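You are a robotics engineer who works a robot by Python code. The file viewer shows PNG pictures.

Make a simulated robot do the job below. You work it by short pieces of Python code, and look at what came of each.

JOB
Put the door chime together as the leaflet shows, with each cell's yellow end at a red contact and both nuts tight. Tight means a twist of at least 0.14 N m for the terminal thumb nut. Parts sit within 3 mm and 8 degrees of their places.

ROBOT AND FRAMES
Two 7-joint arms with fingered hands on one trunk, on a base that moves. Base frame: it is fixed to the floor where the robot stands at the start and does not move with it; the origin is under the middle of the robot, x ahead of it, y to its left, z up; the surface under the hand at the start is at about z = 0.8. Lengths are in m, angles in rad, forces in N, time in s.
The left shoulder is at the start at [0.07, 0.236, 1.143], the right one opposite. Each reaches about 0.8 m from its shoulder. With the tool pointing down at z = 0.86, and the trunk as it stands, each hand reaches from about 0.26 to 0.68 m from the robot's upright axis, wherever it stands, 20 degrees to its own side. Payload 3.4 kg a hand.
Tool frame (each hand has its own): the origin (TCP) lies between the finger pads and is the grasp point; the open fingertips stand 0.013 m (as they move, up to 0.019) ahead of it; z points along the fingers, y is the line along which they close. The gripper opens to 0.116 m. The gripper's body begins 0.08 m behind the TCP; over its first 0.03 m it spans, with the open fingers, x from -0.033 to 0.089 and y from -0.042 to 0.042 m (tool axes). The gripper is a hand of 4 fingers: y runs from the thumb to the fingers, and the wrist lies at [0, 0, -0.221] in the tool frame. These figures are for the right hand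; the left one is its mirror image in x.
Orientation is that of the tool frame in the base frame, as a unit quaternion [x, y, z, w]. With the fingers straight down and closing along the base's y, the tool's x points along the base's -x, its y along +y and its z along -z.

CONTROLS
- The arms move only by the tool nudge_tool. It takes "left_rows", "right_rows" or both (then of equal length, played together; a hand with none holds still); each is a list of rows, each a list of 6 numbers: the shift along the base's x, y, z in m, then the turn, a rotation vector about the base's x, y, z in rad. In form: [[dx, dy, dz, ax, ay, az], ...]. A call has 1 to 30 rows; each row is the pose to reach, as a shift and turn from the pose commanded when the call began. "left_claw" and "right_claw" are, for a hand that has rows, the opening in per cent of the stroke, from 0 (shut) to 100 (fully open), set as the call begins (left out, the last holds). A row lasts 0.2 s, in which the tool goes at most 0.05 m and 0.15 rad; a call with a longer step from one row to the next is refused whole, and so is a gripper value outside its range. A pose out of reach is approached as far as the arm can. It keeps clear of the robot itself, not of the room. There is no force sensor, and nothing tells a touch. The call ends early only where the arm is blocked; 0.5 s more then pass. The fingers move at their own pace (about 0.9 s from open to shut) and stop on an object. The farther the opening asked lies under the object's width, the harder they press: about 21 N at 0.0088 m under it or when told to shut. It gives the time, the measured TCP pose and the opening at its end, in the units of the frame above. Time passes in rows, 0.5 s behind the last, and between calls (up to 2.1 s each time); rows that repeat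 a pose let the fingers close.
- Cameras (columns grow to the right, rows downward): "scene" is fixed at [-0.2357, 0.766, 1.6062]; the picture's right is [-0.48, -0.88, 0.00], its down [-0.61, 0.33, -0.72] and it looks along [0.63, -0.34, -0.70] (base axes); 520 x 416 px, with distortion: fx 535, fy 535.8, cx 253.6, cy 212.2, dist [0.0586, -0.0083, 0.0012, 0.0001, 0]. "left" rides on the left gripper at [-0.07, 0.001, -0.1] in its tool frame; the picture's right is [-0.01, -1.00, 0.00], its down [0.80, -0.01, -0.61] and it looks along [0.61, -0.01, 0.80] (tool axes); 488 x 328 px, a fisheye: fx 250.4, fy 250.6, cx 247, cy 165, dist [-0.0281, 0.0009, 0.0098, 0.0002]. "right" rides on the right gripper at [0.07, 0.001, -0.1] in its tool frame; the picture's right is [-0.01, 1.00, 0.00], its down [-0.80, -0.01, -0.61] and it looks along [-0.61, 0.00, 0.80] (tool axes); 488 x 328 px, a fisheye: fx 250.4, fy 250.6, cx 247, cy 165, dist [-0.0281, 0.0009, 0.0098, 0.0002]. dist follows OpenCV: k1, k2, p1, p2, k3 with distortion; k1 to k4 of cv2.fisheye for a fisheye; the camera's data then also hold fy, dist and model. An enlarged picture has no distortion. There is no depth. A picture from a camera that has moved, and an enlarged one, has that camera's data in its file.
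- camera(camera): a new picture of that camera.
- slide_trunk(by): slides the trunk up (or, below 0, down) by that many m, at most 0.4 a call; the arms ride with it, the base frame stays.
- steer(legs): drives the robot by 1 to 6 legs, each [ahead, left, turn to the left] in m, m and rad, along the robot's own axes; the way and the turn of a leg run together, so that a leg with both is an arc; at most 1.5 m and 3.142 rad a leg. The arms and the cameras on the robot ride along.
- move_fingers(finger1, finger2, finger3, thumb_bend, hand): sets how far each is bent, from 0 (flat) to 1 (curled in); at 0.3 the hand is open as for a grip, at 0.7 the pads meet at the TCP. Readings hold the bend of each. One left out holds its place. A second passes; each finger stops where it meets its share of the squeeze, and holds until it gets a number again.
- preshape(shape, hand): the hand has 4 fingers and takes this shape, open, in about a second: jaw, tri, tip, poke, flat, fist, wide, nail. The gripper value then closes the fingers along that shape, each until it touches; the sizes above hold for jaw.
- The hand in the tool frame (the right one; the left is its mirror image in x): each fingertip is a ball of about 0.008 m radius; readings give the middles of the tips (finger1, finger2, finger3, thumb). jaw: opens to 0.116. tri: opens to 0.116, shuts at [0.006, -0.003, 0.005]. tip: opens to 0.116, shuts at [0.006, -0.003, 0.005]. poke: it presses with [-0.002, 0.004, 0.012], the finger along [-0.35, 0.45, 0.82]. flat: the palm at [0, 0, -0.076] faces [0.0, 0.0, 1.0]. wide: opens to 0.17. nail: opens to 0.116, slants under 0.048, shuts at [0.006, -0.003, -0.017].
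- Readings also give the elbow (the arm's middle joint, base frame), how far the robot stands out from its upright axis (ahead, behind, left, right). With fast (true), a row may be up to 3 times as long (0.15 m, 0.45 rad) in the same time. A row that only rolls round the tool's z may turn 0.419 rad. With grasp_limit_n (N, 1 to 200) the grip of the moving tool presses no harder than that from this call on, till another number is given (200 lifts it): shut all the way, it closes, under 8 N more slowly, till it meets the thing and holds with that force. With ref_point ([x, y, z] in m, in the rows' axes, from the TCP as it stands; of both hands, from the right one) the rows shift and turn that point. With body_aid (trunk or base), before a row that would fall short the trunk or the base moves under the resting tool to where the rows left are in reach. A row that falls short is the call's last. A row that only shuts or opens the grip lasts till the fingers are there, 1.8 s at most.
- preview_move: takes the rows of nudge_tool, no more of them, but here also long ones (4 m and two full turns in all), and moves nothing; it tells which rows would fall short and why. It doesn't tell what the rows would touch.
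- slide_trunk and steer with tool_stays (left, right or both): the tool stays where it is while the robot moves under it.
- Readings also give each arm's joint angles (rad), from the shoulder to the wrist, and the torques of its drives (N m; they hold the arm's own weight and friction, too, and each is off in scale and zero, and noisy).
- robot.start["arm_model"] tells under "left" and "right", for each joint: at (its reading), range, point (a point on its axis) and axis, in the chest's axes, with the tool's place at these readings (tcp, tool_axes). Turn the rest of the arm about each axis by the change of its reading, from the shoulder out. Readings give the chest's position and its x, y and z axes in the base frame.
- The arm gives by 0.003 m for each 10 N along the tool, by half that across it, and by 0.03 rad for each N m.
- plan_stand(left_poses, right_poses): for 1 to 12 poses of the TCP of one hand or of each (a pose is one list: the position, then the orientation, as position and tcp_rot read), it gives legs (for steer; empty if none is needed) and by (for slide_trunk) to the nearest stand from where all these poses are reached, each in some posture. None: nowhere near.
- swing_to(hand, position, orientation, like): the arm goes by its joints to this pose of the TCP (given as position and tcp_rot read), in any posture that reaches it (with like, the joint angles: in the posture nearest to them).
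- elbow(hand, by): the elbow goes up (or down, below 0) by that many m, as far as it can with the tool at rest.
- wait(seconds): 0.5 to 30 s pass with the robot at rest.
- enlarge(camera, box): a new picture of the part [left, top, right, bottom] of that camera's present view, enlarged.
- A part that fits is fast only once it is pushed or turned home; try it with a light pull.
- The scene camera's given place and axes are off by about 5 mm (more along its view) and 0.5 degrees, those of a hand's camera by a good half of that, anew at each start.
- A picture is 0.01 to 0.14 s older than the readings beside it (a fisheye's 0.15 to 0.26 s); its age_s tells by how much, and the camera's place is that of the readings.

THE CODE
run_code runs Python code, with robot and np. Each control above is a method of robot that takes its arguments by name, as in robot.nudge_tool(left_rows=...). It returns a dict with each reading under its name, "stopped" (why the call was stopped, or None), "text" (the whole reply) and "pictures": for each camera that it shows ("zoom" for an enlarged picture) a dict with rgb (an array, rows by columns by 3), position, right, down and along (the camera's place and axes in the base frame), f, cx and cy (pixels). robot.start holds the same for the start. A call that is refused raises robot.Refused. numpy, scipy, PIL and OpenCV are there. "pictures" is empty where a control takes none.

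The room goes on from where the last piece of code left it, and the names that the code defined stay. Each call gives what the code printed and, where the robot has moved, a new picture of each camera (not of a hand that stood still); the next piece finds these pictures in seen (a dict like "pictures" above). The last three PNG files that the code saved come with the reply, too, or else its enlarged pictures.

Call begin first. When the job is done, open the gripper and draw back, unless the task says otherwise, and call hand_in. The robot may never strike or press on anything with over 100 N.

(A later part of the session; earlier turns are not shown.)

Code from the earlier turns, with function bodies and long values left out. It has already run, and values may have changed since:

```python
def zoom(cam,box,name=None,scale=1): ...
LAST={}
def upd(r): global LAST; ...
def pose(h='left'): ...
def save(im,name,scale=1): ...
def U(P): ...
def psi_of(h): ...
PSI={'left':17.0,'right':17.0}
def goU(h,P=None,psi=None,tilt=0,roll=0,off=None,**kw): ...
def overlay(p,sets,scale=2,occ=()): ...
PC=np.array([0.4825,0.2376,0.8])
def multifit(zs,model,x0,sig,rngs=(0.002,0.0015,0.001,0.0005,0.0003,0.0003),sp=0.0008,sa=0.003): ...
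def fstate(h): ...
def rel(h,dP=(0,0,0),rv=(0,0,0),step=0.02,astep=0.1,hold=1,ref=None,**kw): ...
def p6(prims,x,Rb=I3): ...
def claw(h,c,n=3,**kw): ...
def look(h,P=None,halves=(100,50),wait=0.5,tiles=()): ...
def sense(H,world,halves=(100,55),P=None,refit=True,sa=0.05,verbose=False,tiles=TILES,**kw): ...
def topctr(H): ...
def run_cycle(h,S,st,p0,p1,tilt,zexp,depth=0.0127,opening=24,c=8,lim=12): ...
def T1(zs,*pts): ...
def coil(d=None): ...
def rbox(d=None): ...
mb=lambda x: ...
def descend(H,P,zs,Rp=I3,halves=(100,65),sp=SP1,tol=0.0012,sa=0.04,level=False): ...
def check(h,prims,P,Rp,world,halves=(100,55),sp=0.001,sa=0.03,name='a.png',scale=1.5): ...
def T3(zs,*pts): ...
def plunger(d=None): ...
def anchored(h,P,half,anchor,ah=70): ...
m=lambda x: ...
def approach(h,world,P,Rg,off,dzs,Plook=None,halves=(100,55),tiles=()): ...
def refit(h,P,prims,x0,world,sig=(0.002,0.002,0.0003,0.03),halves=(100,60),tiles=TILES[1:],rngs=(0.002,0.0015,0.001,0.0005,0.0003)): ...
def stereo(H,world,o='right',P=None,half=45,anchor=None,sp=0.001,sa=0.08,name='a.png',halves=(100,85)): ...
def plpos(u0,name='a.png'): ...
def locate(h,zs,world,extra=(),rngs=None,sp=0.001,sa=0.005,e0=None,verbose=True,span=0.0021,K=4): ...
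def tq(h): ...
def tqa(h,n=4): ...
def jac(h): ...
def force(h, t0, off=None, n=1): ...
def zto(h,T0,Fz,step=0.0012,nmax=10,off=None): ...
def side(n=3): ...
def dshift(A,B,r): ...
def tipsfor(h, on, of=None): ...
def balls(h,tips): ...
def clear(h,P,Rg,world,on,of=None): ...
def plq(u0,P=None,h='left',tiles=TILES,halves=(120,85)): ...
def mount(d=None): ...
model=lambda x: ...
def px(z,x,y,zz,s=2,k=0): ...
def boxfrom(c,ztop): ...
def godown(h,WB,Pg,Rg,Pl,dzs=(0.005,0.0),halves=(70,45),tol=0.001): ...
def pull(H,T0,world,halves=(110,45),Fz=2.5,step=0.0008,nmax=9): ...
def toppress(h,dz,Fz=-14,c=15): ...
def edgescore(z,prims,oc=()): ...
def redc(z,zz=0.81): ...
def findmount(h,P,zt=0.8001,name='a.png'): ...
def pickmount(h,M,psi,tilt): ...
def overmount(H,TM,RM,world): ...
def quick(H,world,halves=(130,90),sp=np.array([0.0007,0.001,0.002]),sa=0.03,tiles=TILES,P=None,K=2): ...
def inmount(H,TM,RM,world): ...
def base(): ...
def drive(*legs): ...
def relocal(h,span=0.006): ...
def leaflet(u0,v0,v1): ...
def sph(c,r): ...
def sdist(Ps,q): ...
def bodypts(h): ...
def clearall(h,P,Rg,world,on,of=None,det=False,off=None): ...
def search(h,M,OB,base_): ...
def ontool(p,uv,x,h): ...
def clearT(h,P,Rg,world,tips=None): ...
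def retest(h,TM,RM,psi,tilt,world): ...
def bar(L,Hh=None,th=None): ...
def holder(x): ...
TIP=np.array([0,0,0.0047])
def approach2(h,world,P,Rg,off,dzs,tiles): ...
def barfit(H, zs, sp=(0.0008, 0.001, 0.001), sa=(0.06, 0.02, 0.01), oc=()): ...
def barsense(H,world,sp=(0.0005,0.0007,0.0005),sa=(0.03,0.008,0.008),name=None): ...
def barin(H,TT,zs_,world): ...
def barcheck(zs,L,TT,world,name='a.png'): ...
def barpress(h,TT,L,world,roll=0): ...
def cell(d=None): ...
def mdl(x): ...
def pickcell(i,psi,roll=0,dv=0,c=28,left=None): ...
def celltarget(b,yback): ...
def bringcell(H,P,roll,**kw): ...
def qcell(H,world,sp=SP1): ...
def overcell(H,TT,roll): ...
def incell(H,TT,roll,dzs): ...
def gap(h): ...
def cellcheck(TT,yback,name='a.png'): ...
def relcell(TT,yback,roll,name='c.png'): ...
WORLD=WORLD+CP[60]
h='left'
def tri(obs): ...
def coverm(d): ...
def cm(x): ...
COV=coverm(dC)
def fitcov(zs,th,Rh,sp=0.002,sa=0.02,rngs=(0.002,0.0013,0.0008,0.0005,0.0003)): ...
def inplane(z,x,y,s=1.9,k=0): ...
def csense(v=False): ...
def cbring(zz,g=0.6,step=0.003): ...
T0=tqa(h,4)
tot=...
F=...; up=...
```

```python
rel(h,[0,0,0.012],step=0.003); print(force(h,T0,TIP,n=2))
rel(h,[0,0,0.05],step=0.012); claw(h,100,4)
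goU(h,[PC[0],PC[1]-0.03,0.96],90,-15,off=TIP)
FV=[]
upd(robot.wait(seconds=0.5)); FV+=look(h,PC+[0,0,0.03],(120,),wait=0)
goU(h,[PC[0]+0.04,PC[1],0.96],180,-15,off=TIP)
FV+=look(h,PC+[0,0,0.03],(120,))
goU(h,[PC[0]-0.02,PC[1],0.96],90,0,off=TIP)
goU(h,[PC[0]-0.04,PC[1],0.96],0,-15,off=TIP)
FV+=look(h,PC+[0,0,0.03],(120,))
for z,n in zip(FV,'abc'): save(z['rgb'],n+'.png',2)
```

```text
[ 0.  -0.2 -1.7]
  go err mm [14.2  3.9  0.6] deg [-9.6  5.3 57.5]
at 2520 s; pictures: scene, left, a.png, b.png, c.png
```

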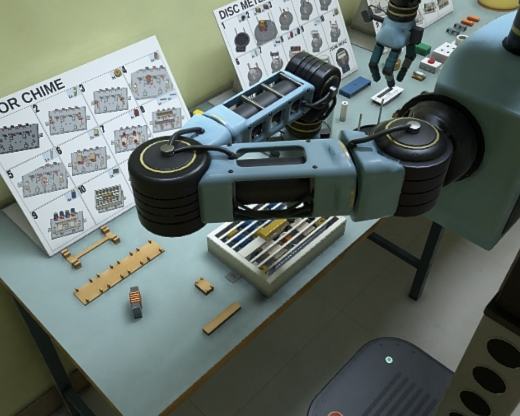

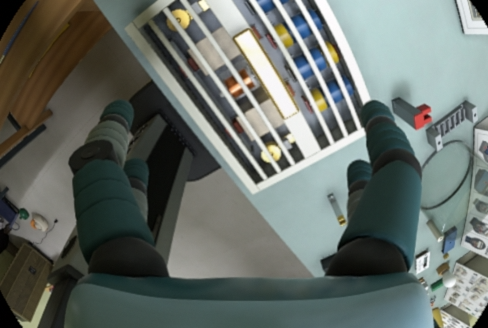

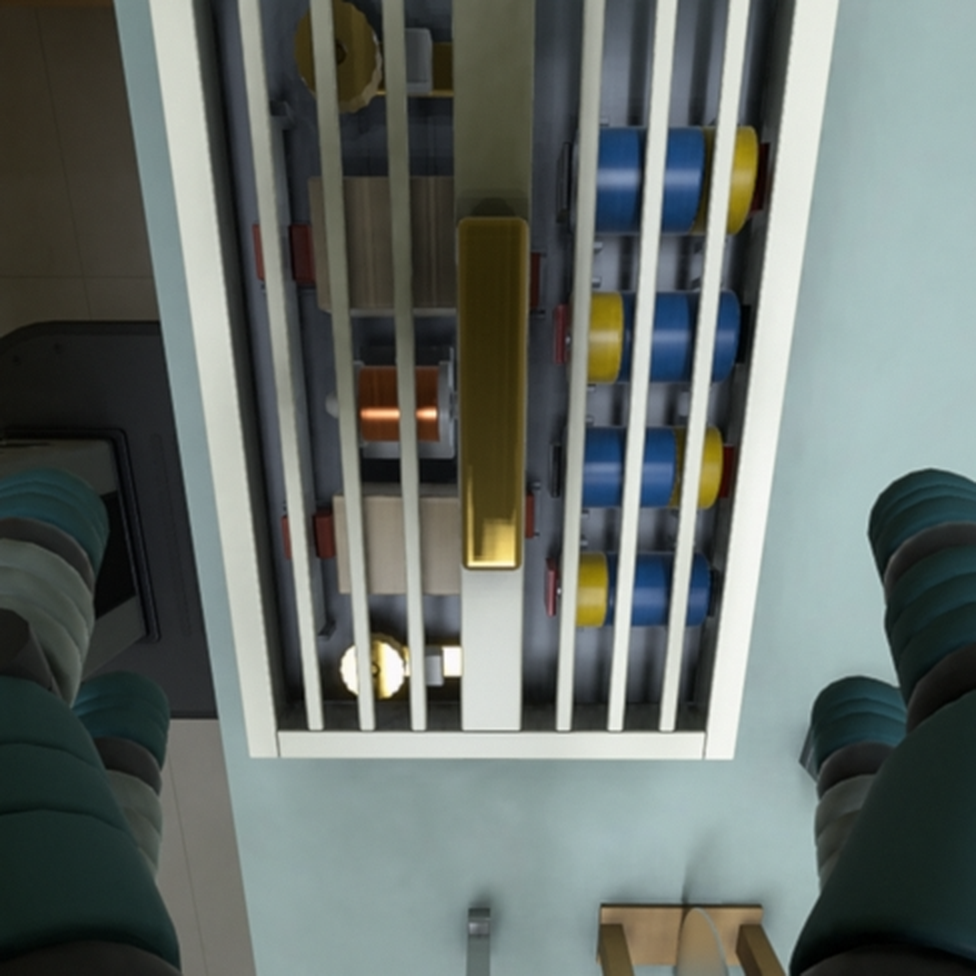

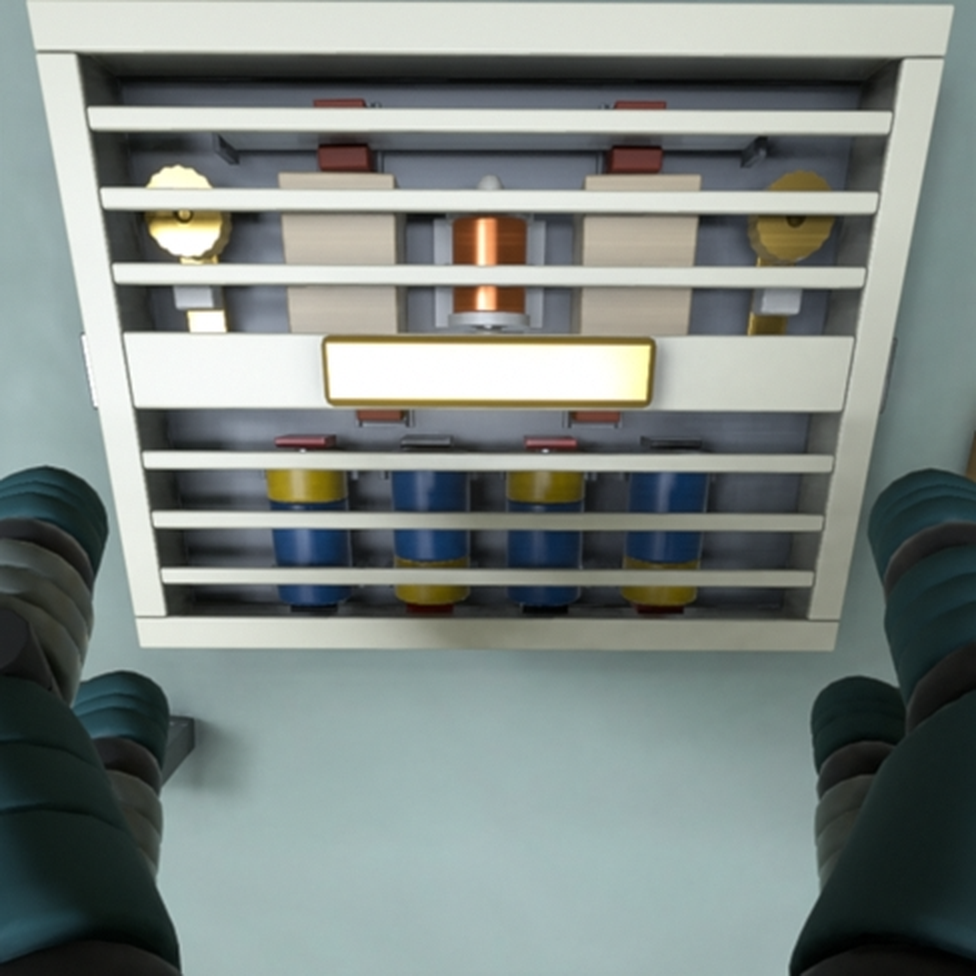

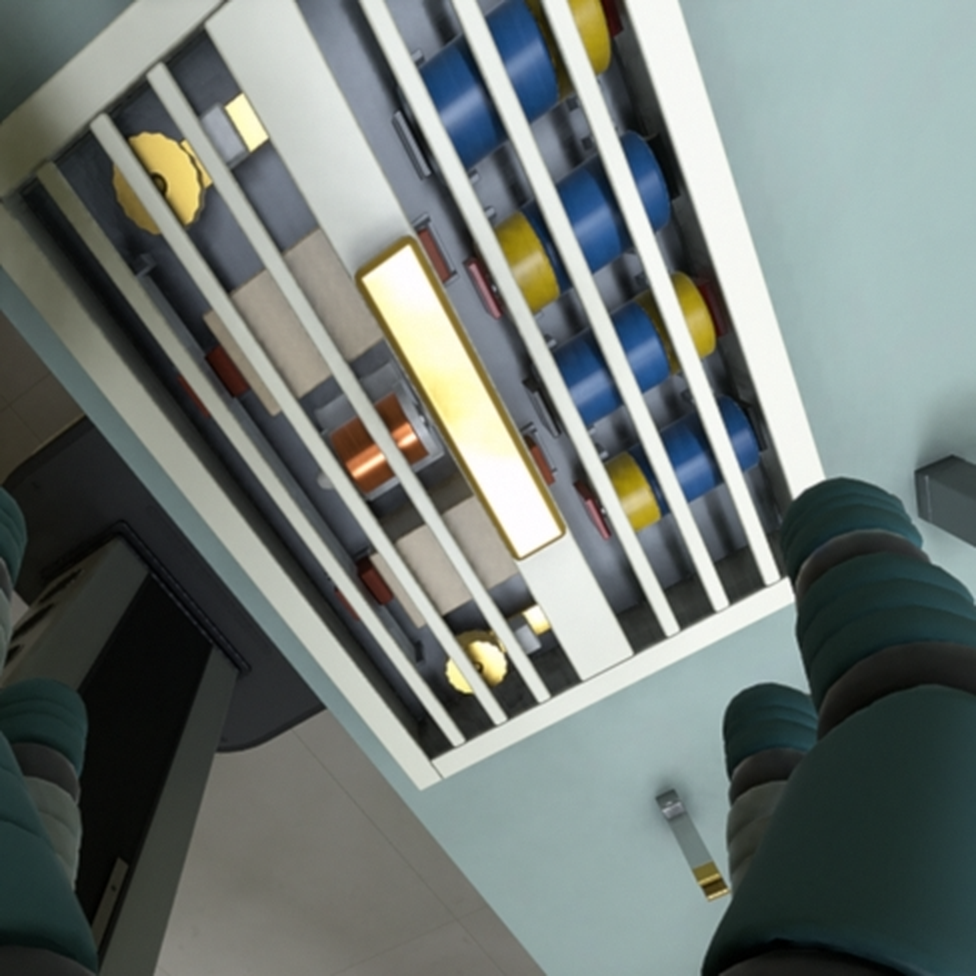

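```python
print(LAST['left_joint angles'],U(pose(h)[0]),psi_of(h))
PSI[h]=psi_of(h)
goU(h,[0.52,PC[1],0.96],60,0,off=TIP)
r=goU(h,[0.56,PC[1],0.94],0,0,off=TIP); print(r['stopped'])
FV+=look(h,PC+[0.02,0,0.02],(125,))
save(FV[-1]['rgb'],'a.png',2)
r=goU(h,[0.51,0.33,0.94],90,5,off=TIP); print(r['stopped'])
FV+=look(h,PC+[0,0.07,0.02],(125,))
save(FV[-1]['rgb'],'b.png',2)
p=zoom('scene',[190,190,360,310]); save(p['rgb'],'c.png',2)
```

```text
[1.56, 0.988, -1.599, 2.515, -1.689, 1.597, 0.969] [0.4558 0.2372 0.9651] 57.91743818140634
  go err mm [ 0.1 -2.8  1.4] deg [-0.1  0.3  0.2]
None
None
at 2527 s; pictures: scene, left, a.png, b.png, c.png
```

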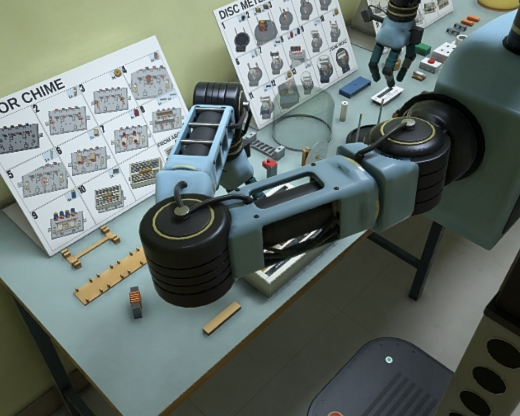

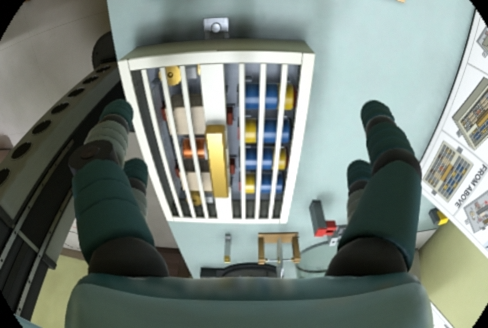

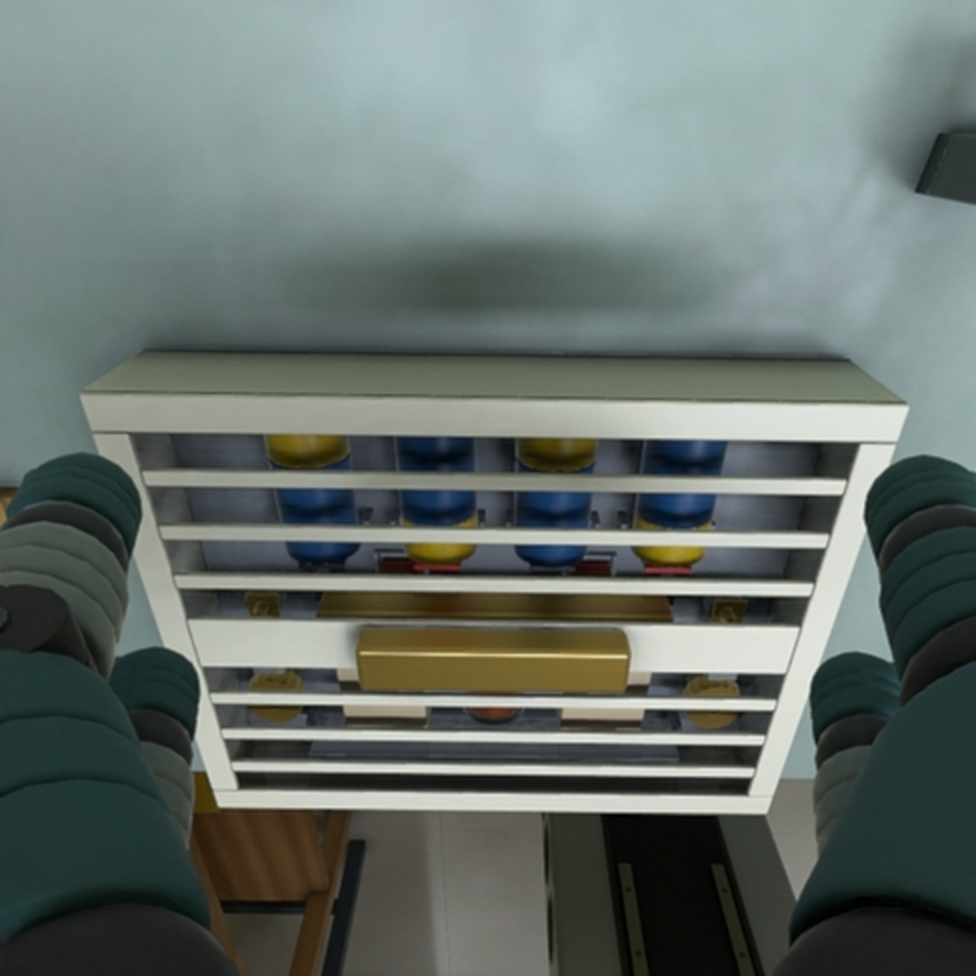

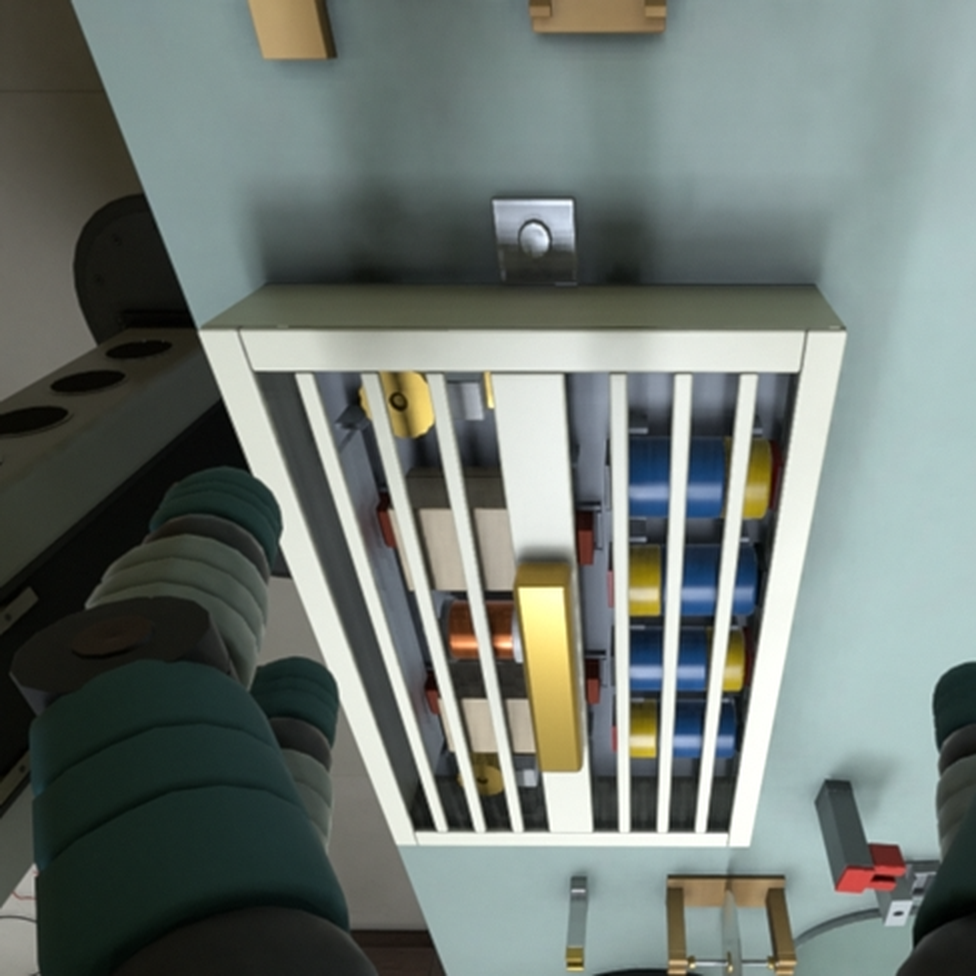

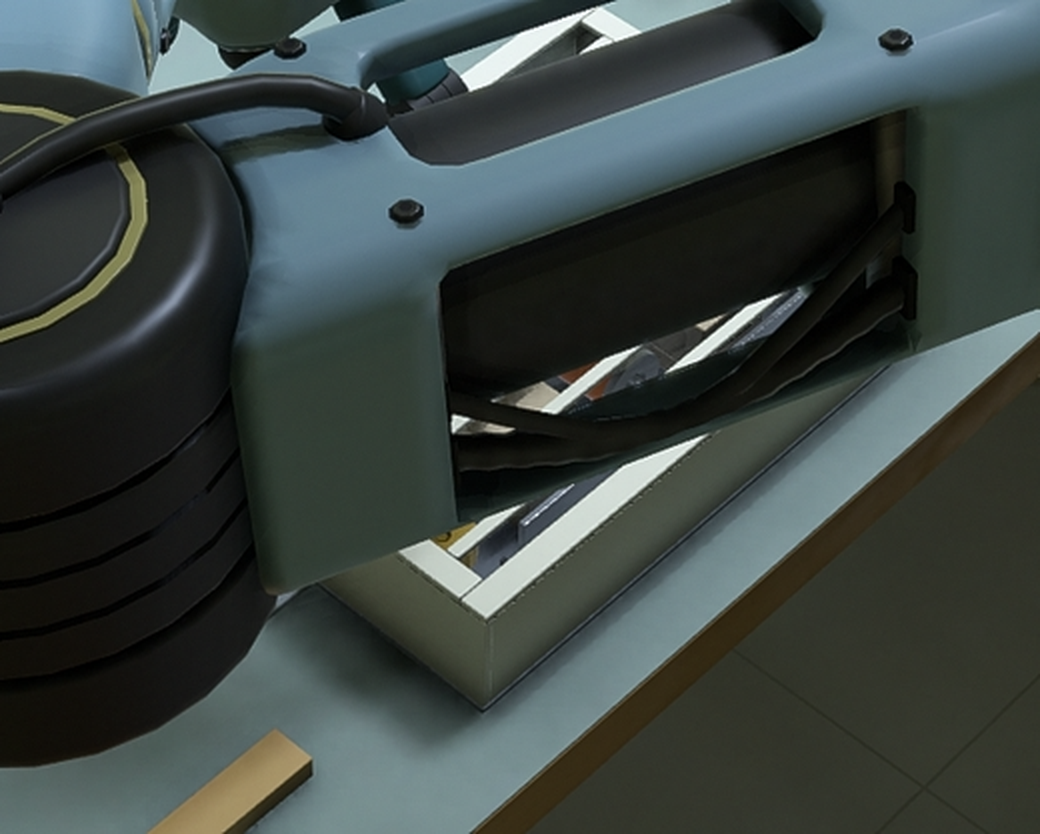

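```python
def cm2(x): return p6(COV,x)+WORLD
x,sd,FQ=multifit(FV,cm2,np.r_[PC[0],PC[1],0.803,0,0,0],[0.002]*3+[0.01]*3,rngs=(0.002,0.0013,0.0008,0.0005,0.0003),sp=0.0015,sa=0.005)
print('cover mm',((x[:3]-PC)*1000).round(2),'deg',np.degrees(x[3:]).round(2))
save(overlay(FQ[1],[(p6(COV,x),(255,0,0)),(WORLD,(0,255,0))],2),'a.png'); save(overlay(FQ[3],[(p6(COV,x),(255,0,0)),(WORLD,(0,255,0))],2),'b.png')
r=goU(h,[0.55,0.36,1.02],90,0,off=TIP); print(r['stopped'])
r=goU(h,[0.55,0.52,1.04],90,0,off=TIP); print(r['stopped'])
claw('right',100,5); claw('left',100,2)
print(U(pose('left')[0]),U(pose('right')[0]),gap('left'),gap('right'))
p=robot.camera(camera='scene')['pictures']['scene']; save(p['rgb'],'c.png',2)
```

```text
efit n 4683 med mm 0.356
cover mm [-0.64  0.11  2.92] deg [-0.16 -0.02  0.05]
None
  go err mm [-0.   0.4 -3.3] deg [ 0.3 -0.  -0. ]
None
[0.5511 0.5208 1.0416] [ 0.5279 -0.17    0.9895] 115.7 115.8
at 2533 s; pictures: scene, right, left, a.png, b.png, c.png
```

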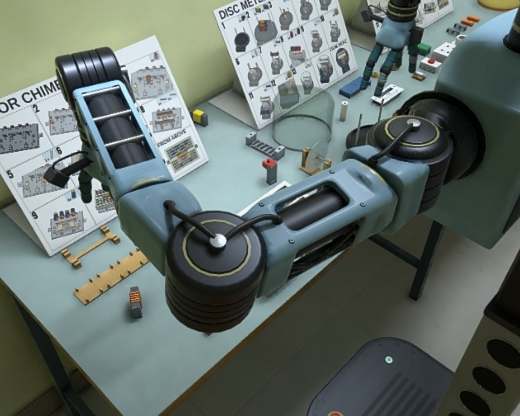

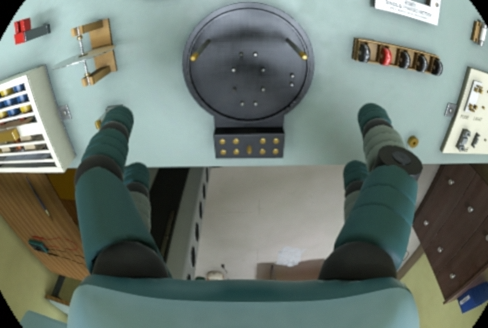

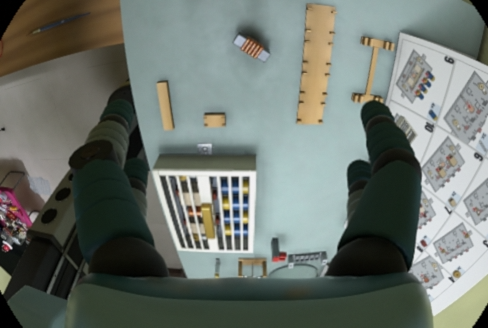

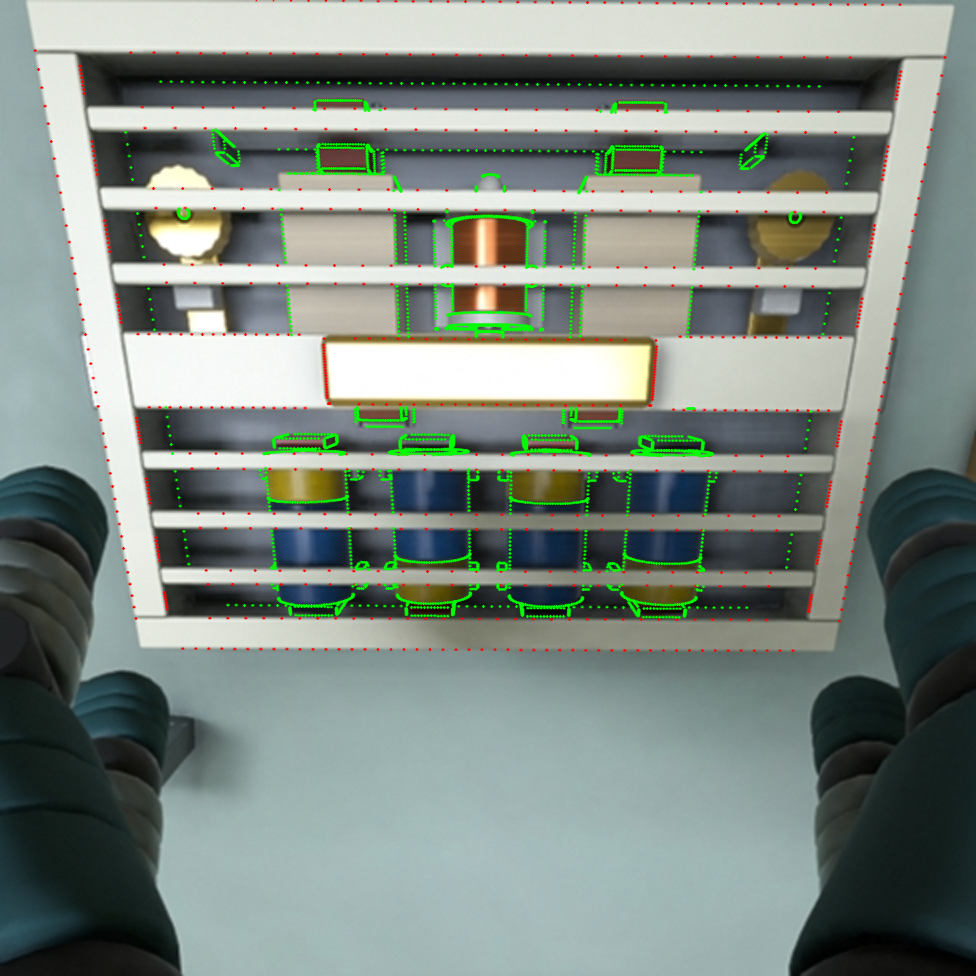

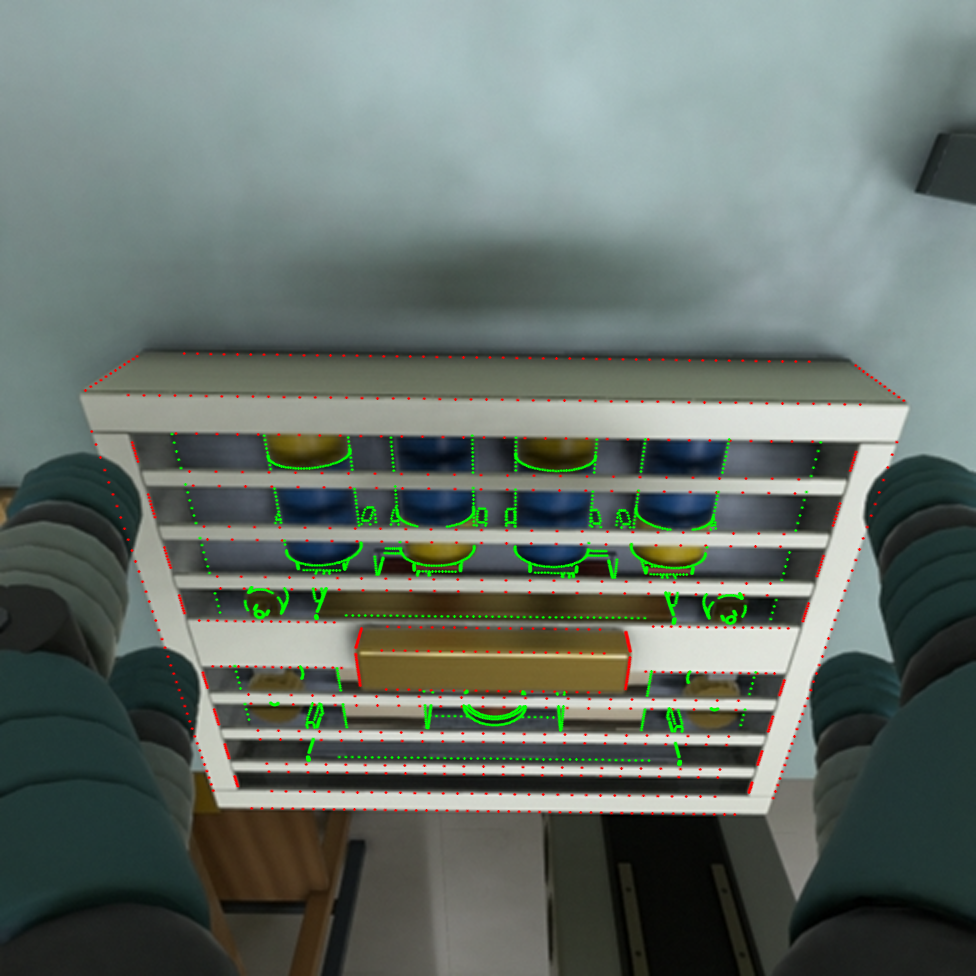

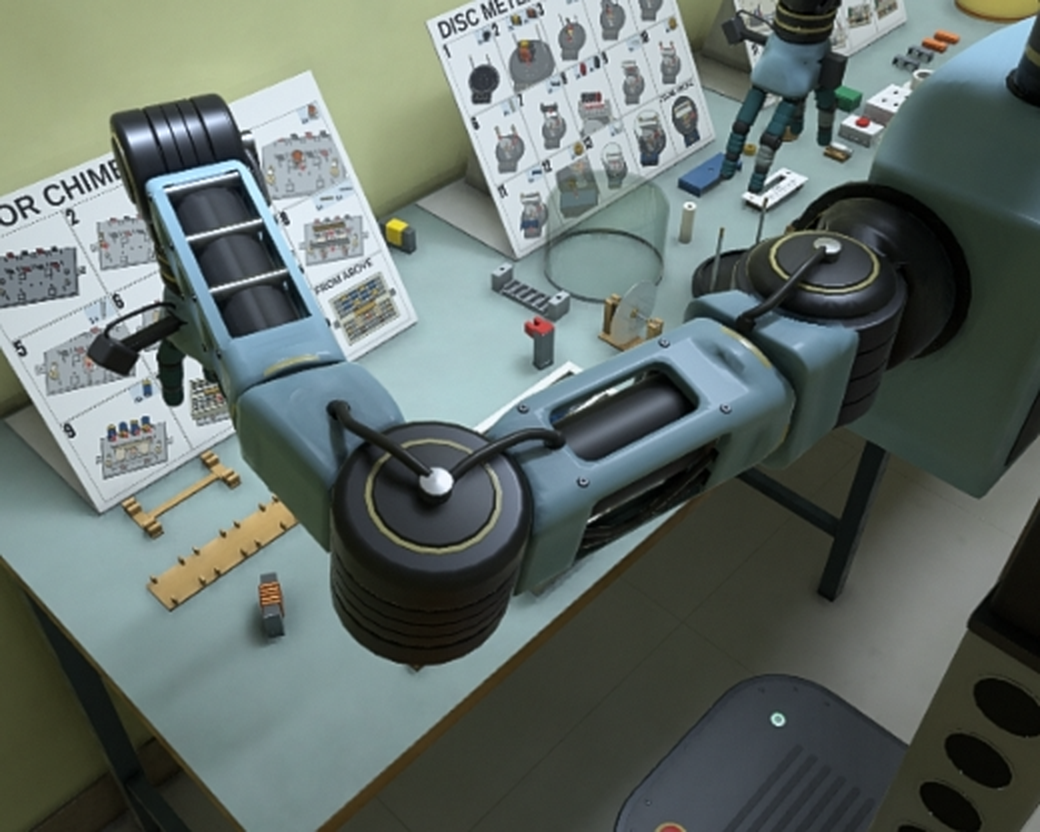

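Request:
hand_in()

```text
Handed in.
```

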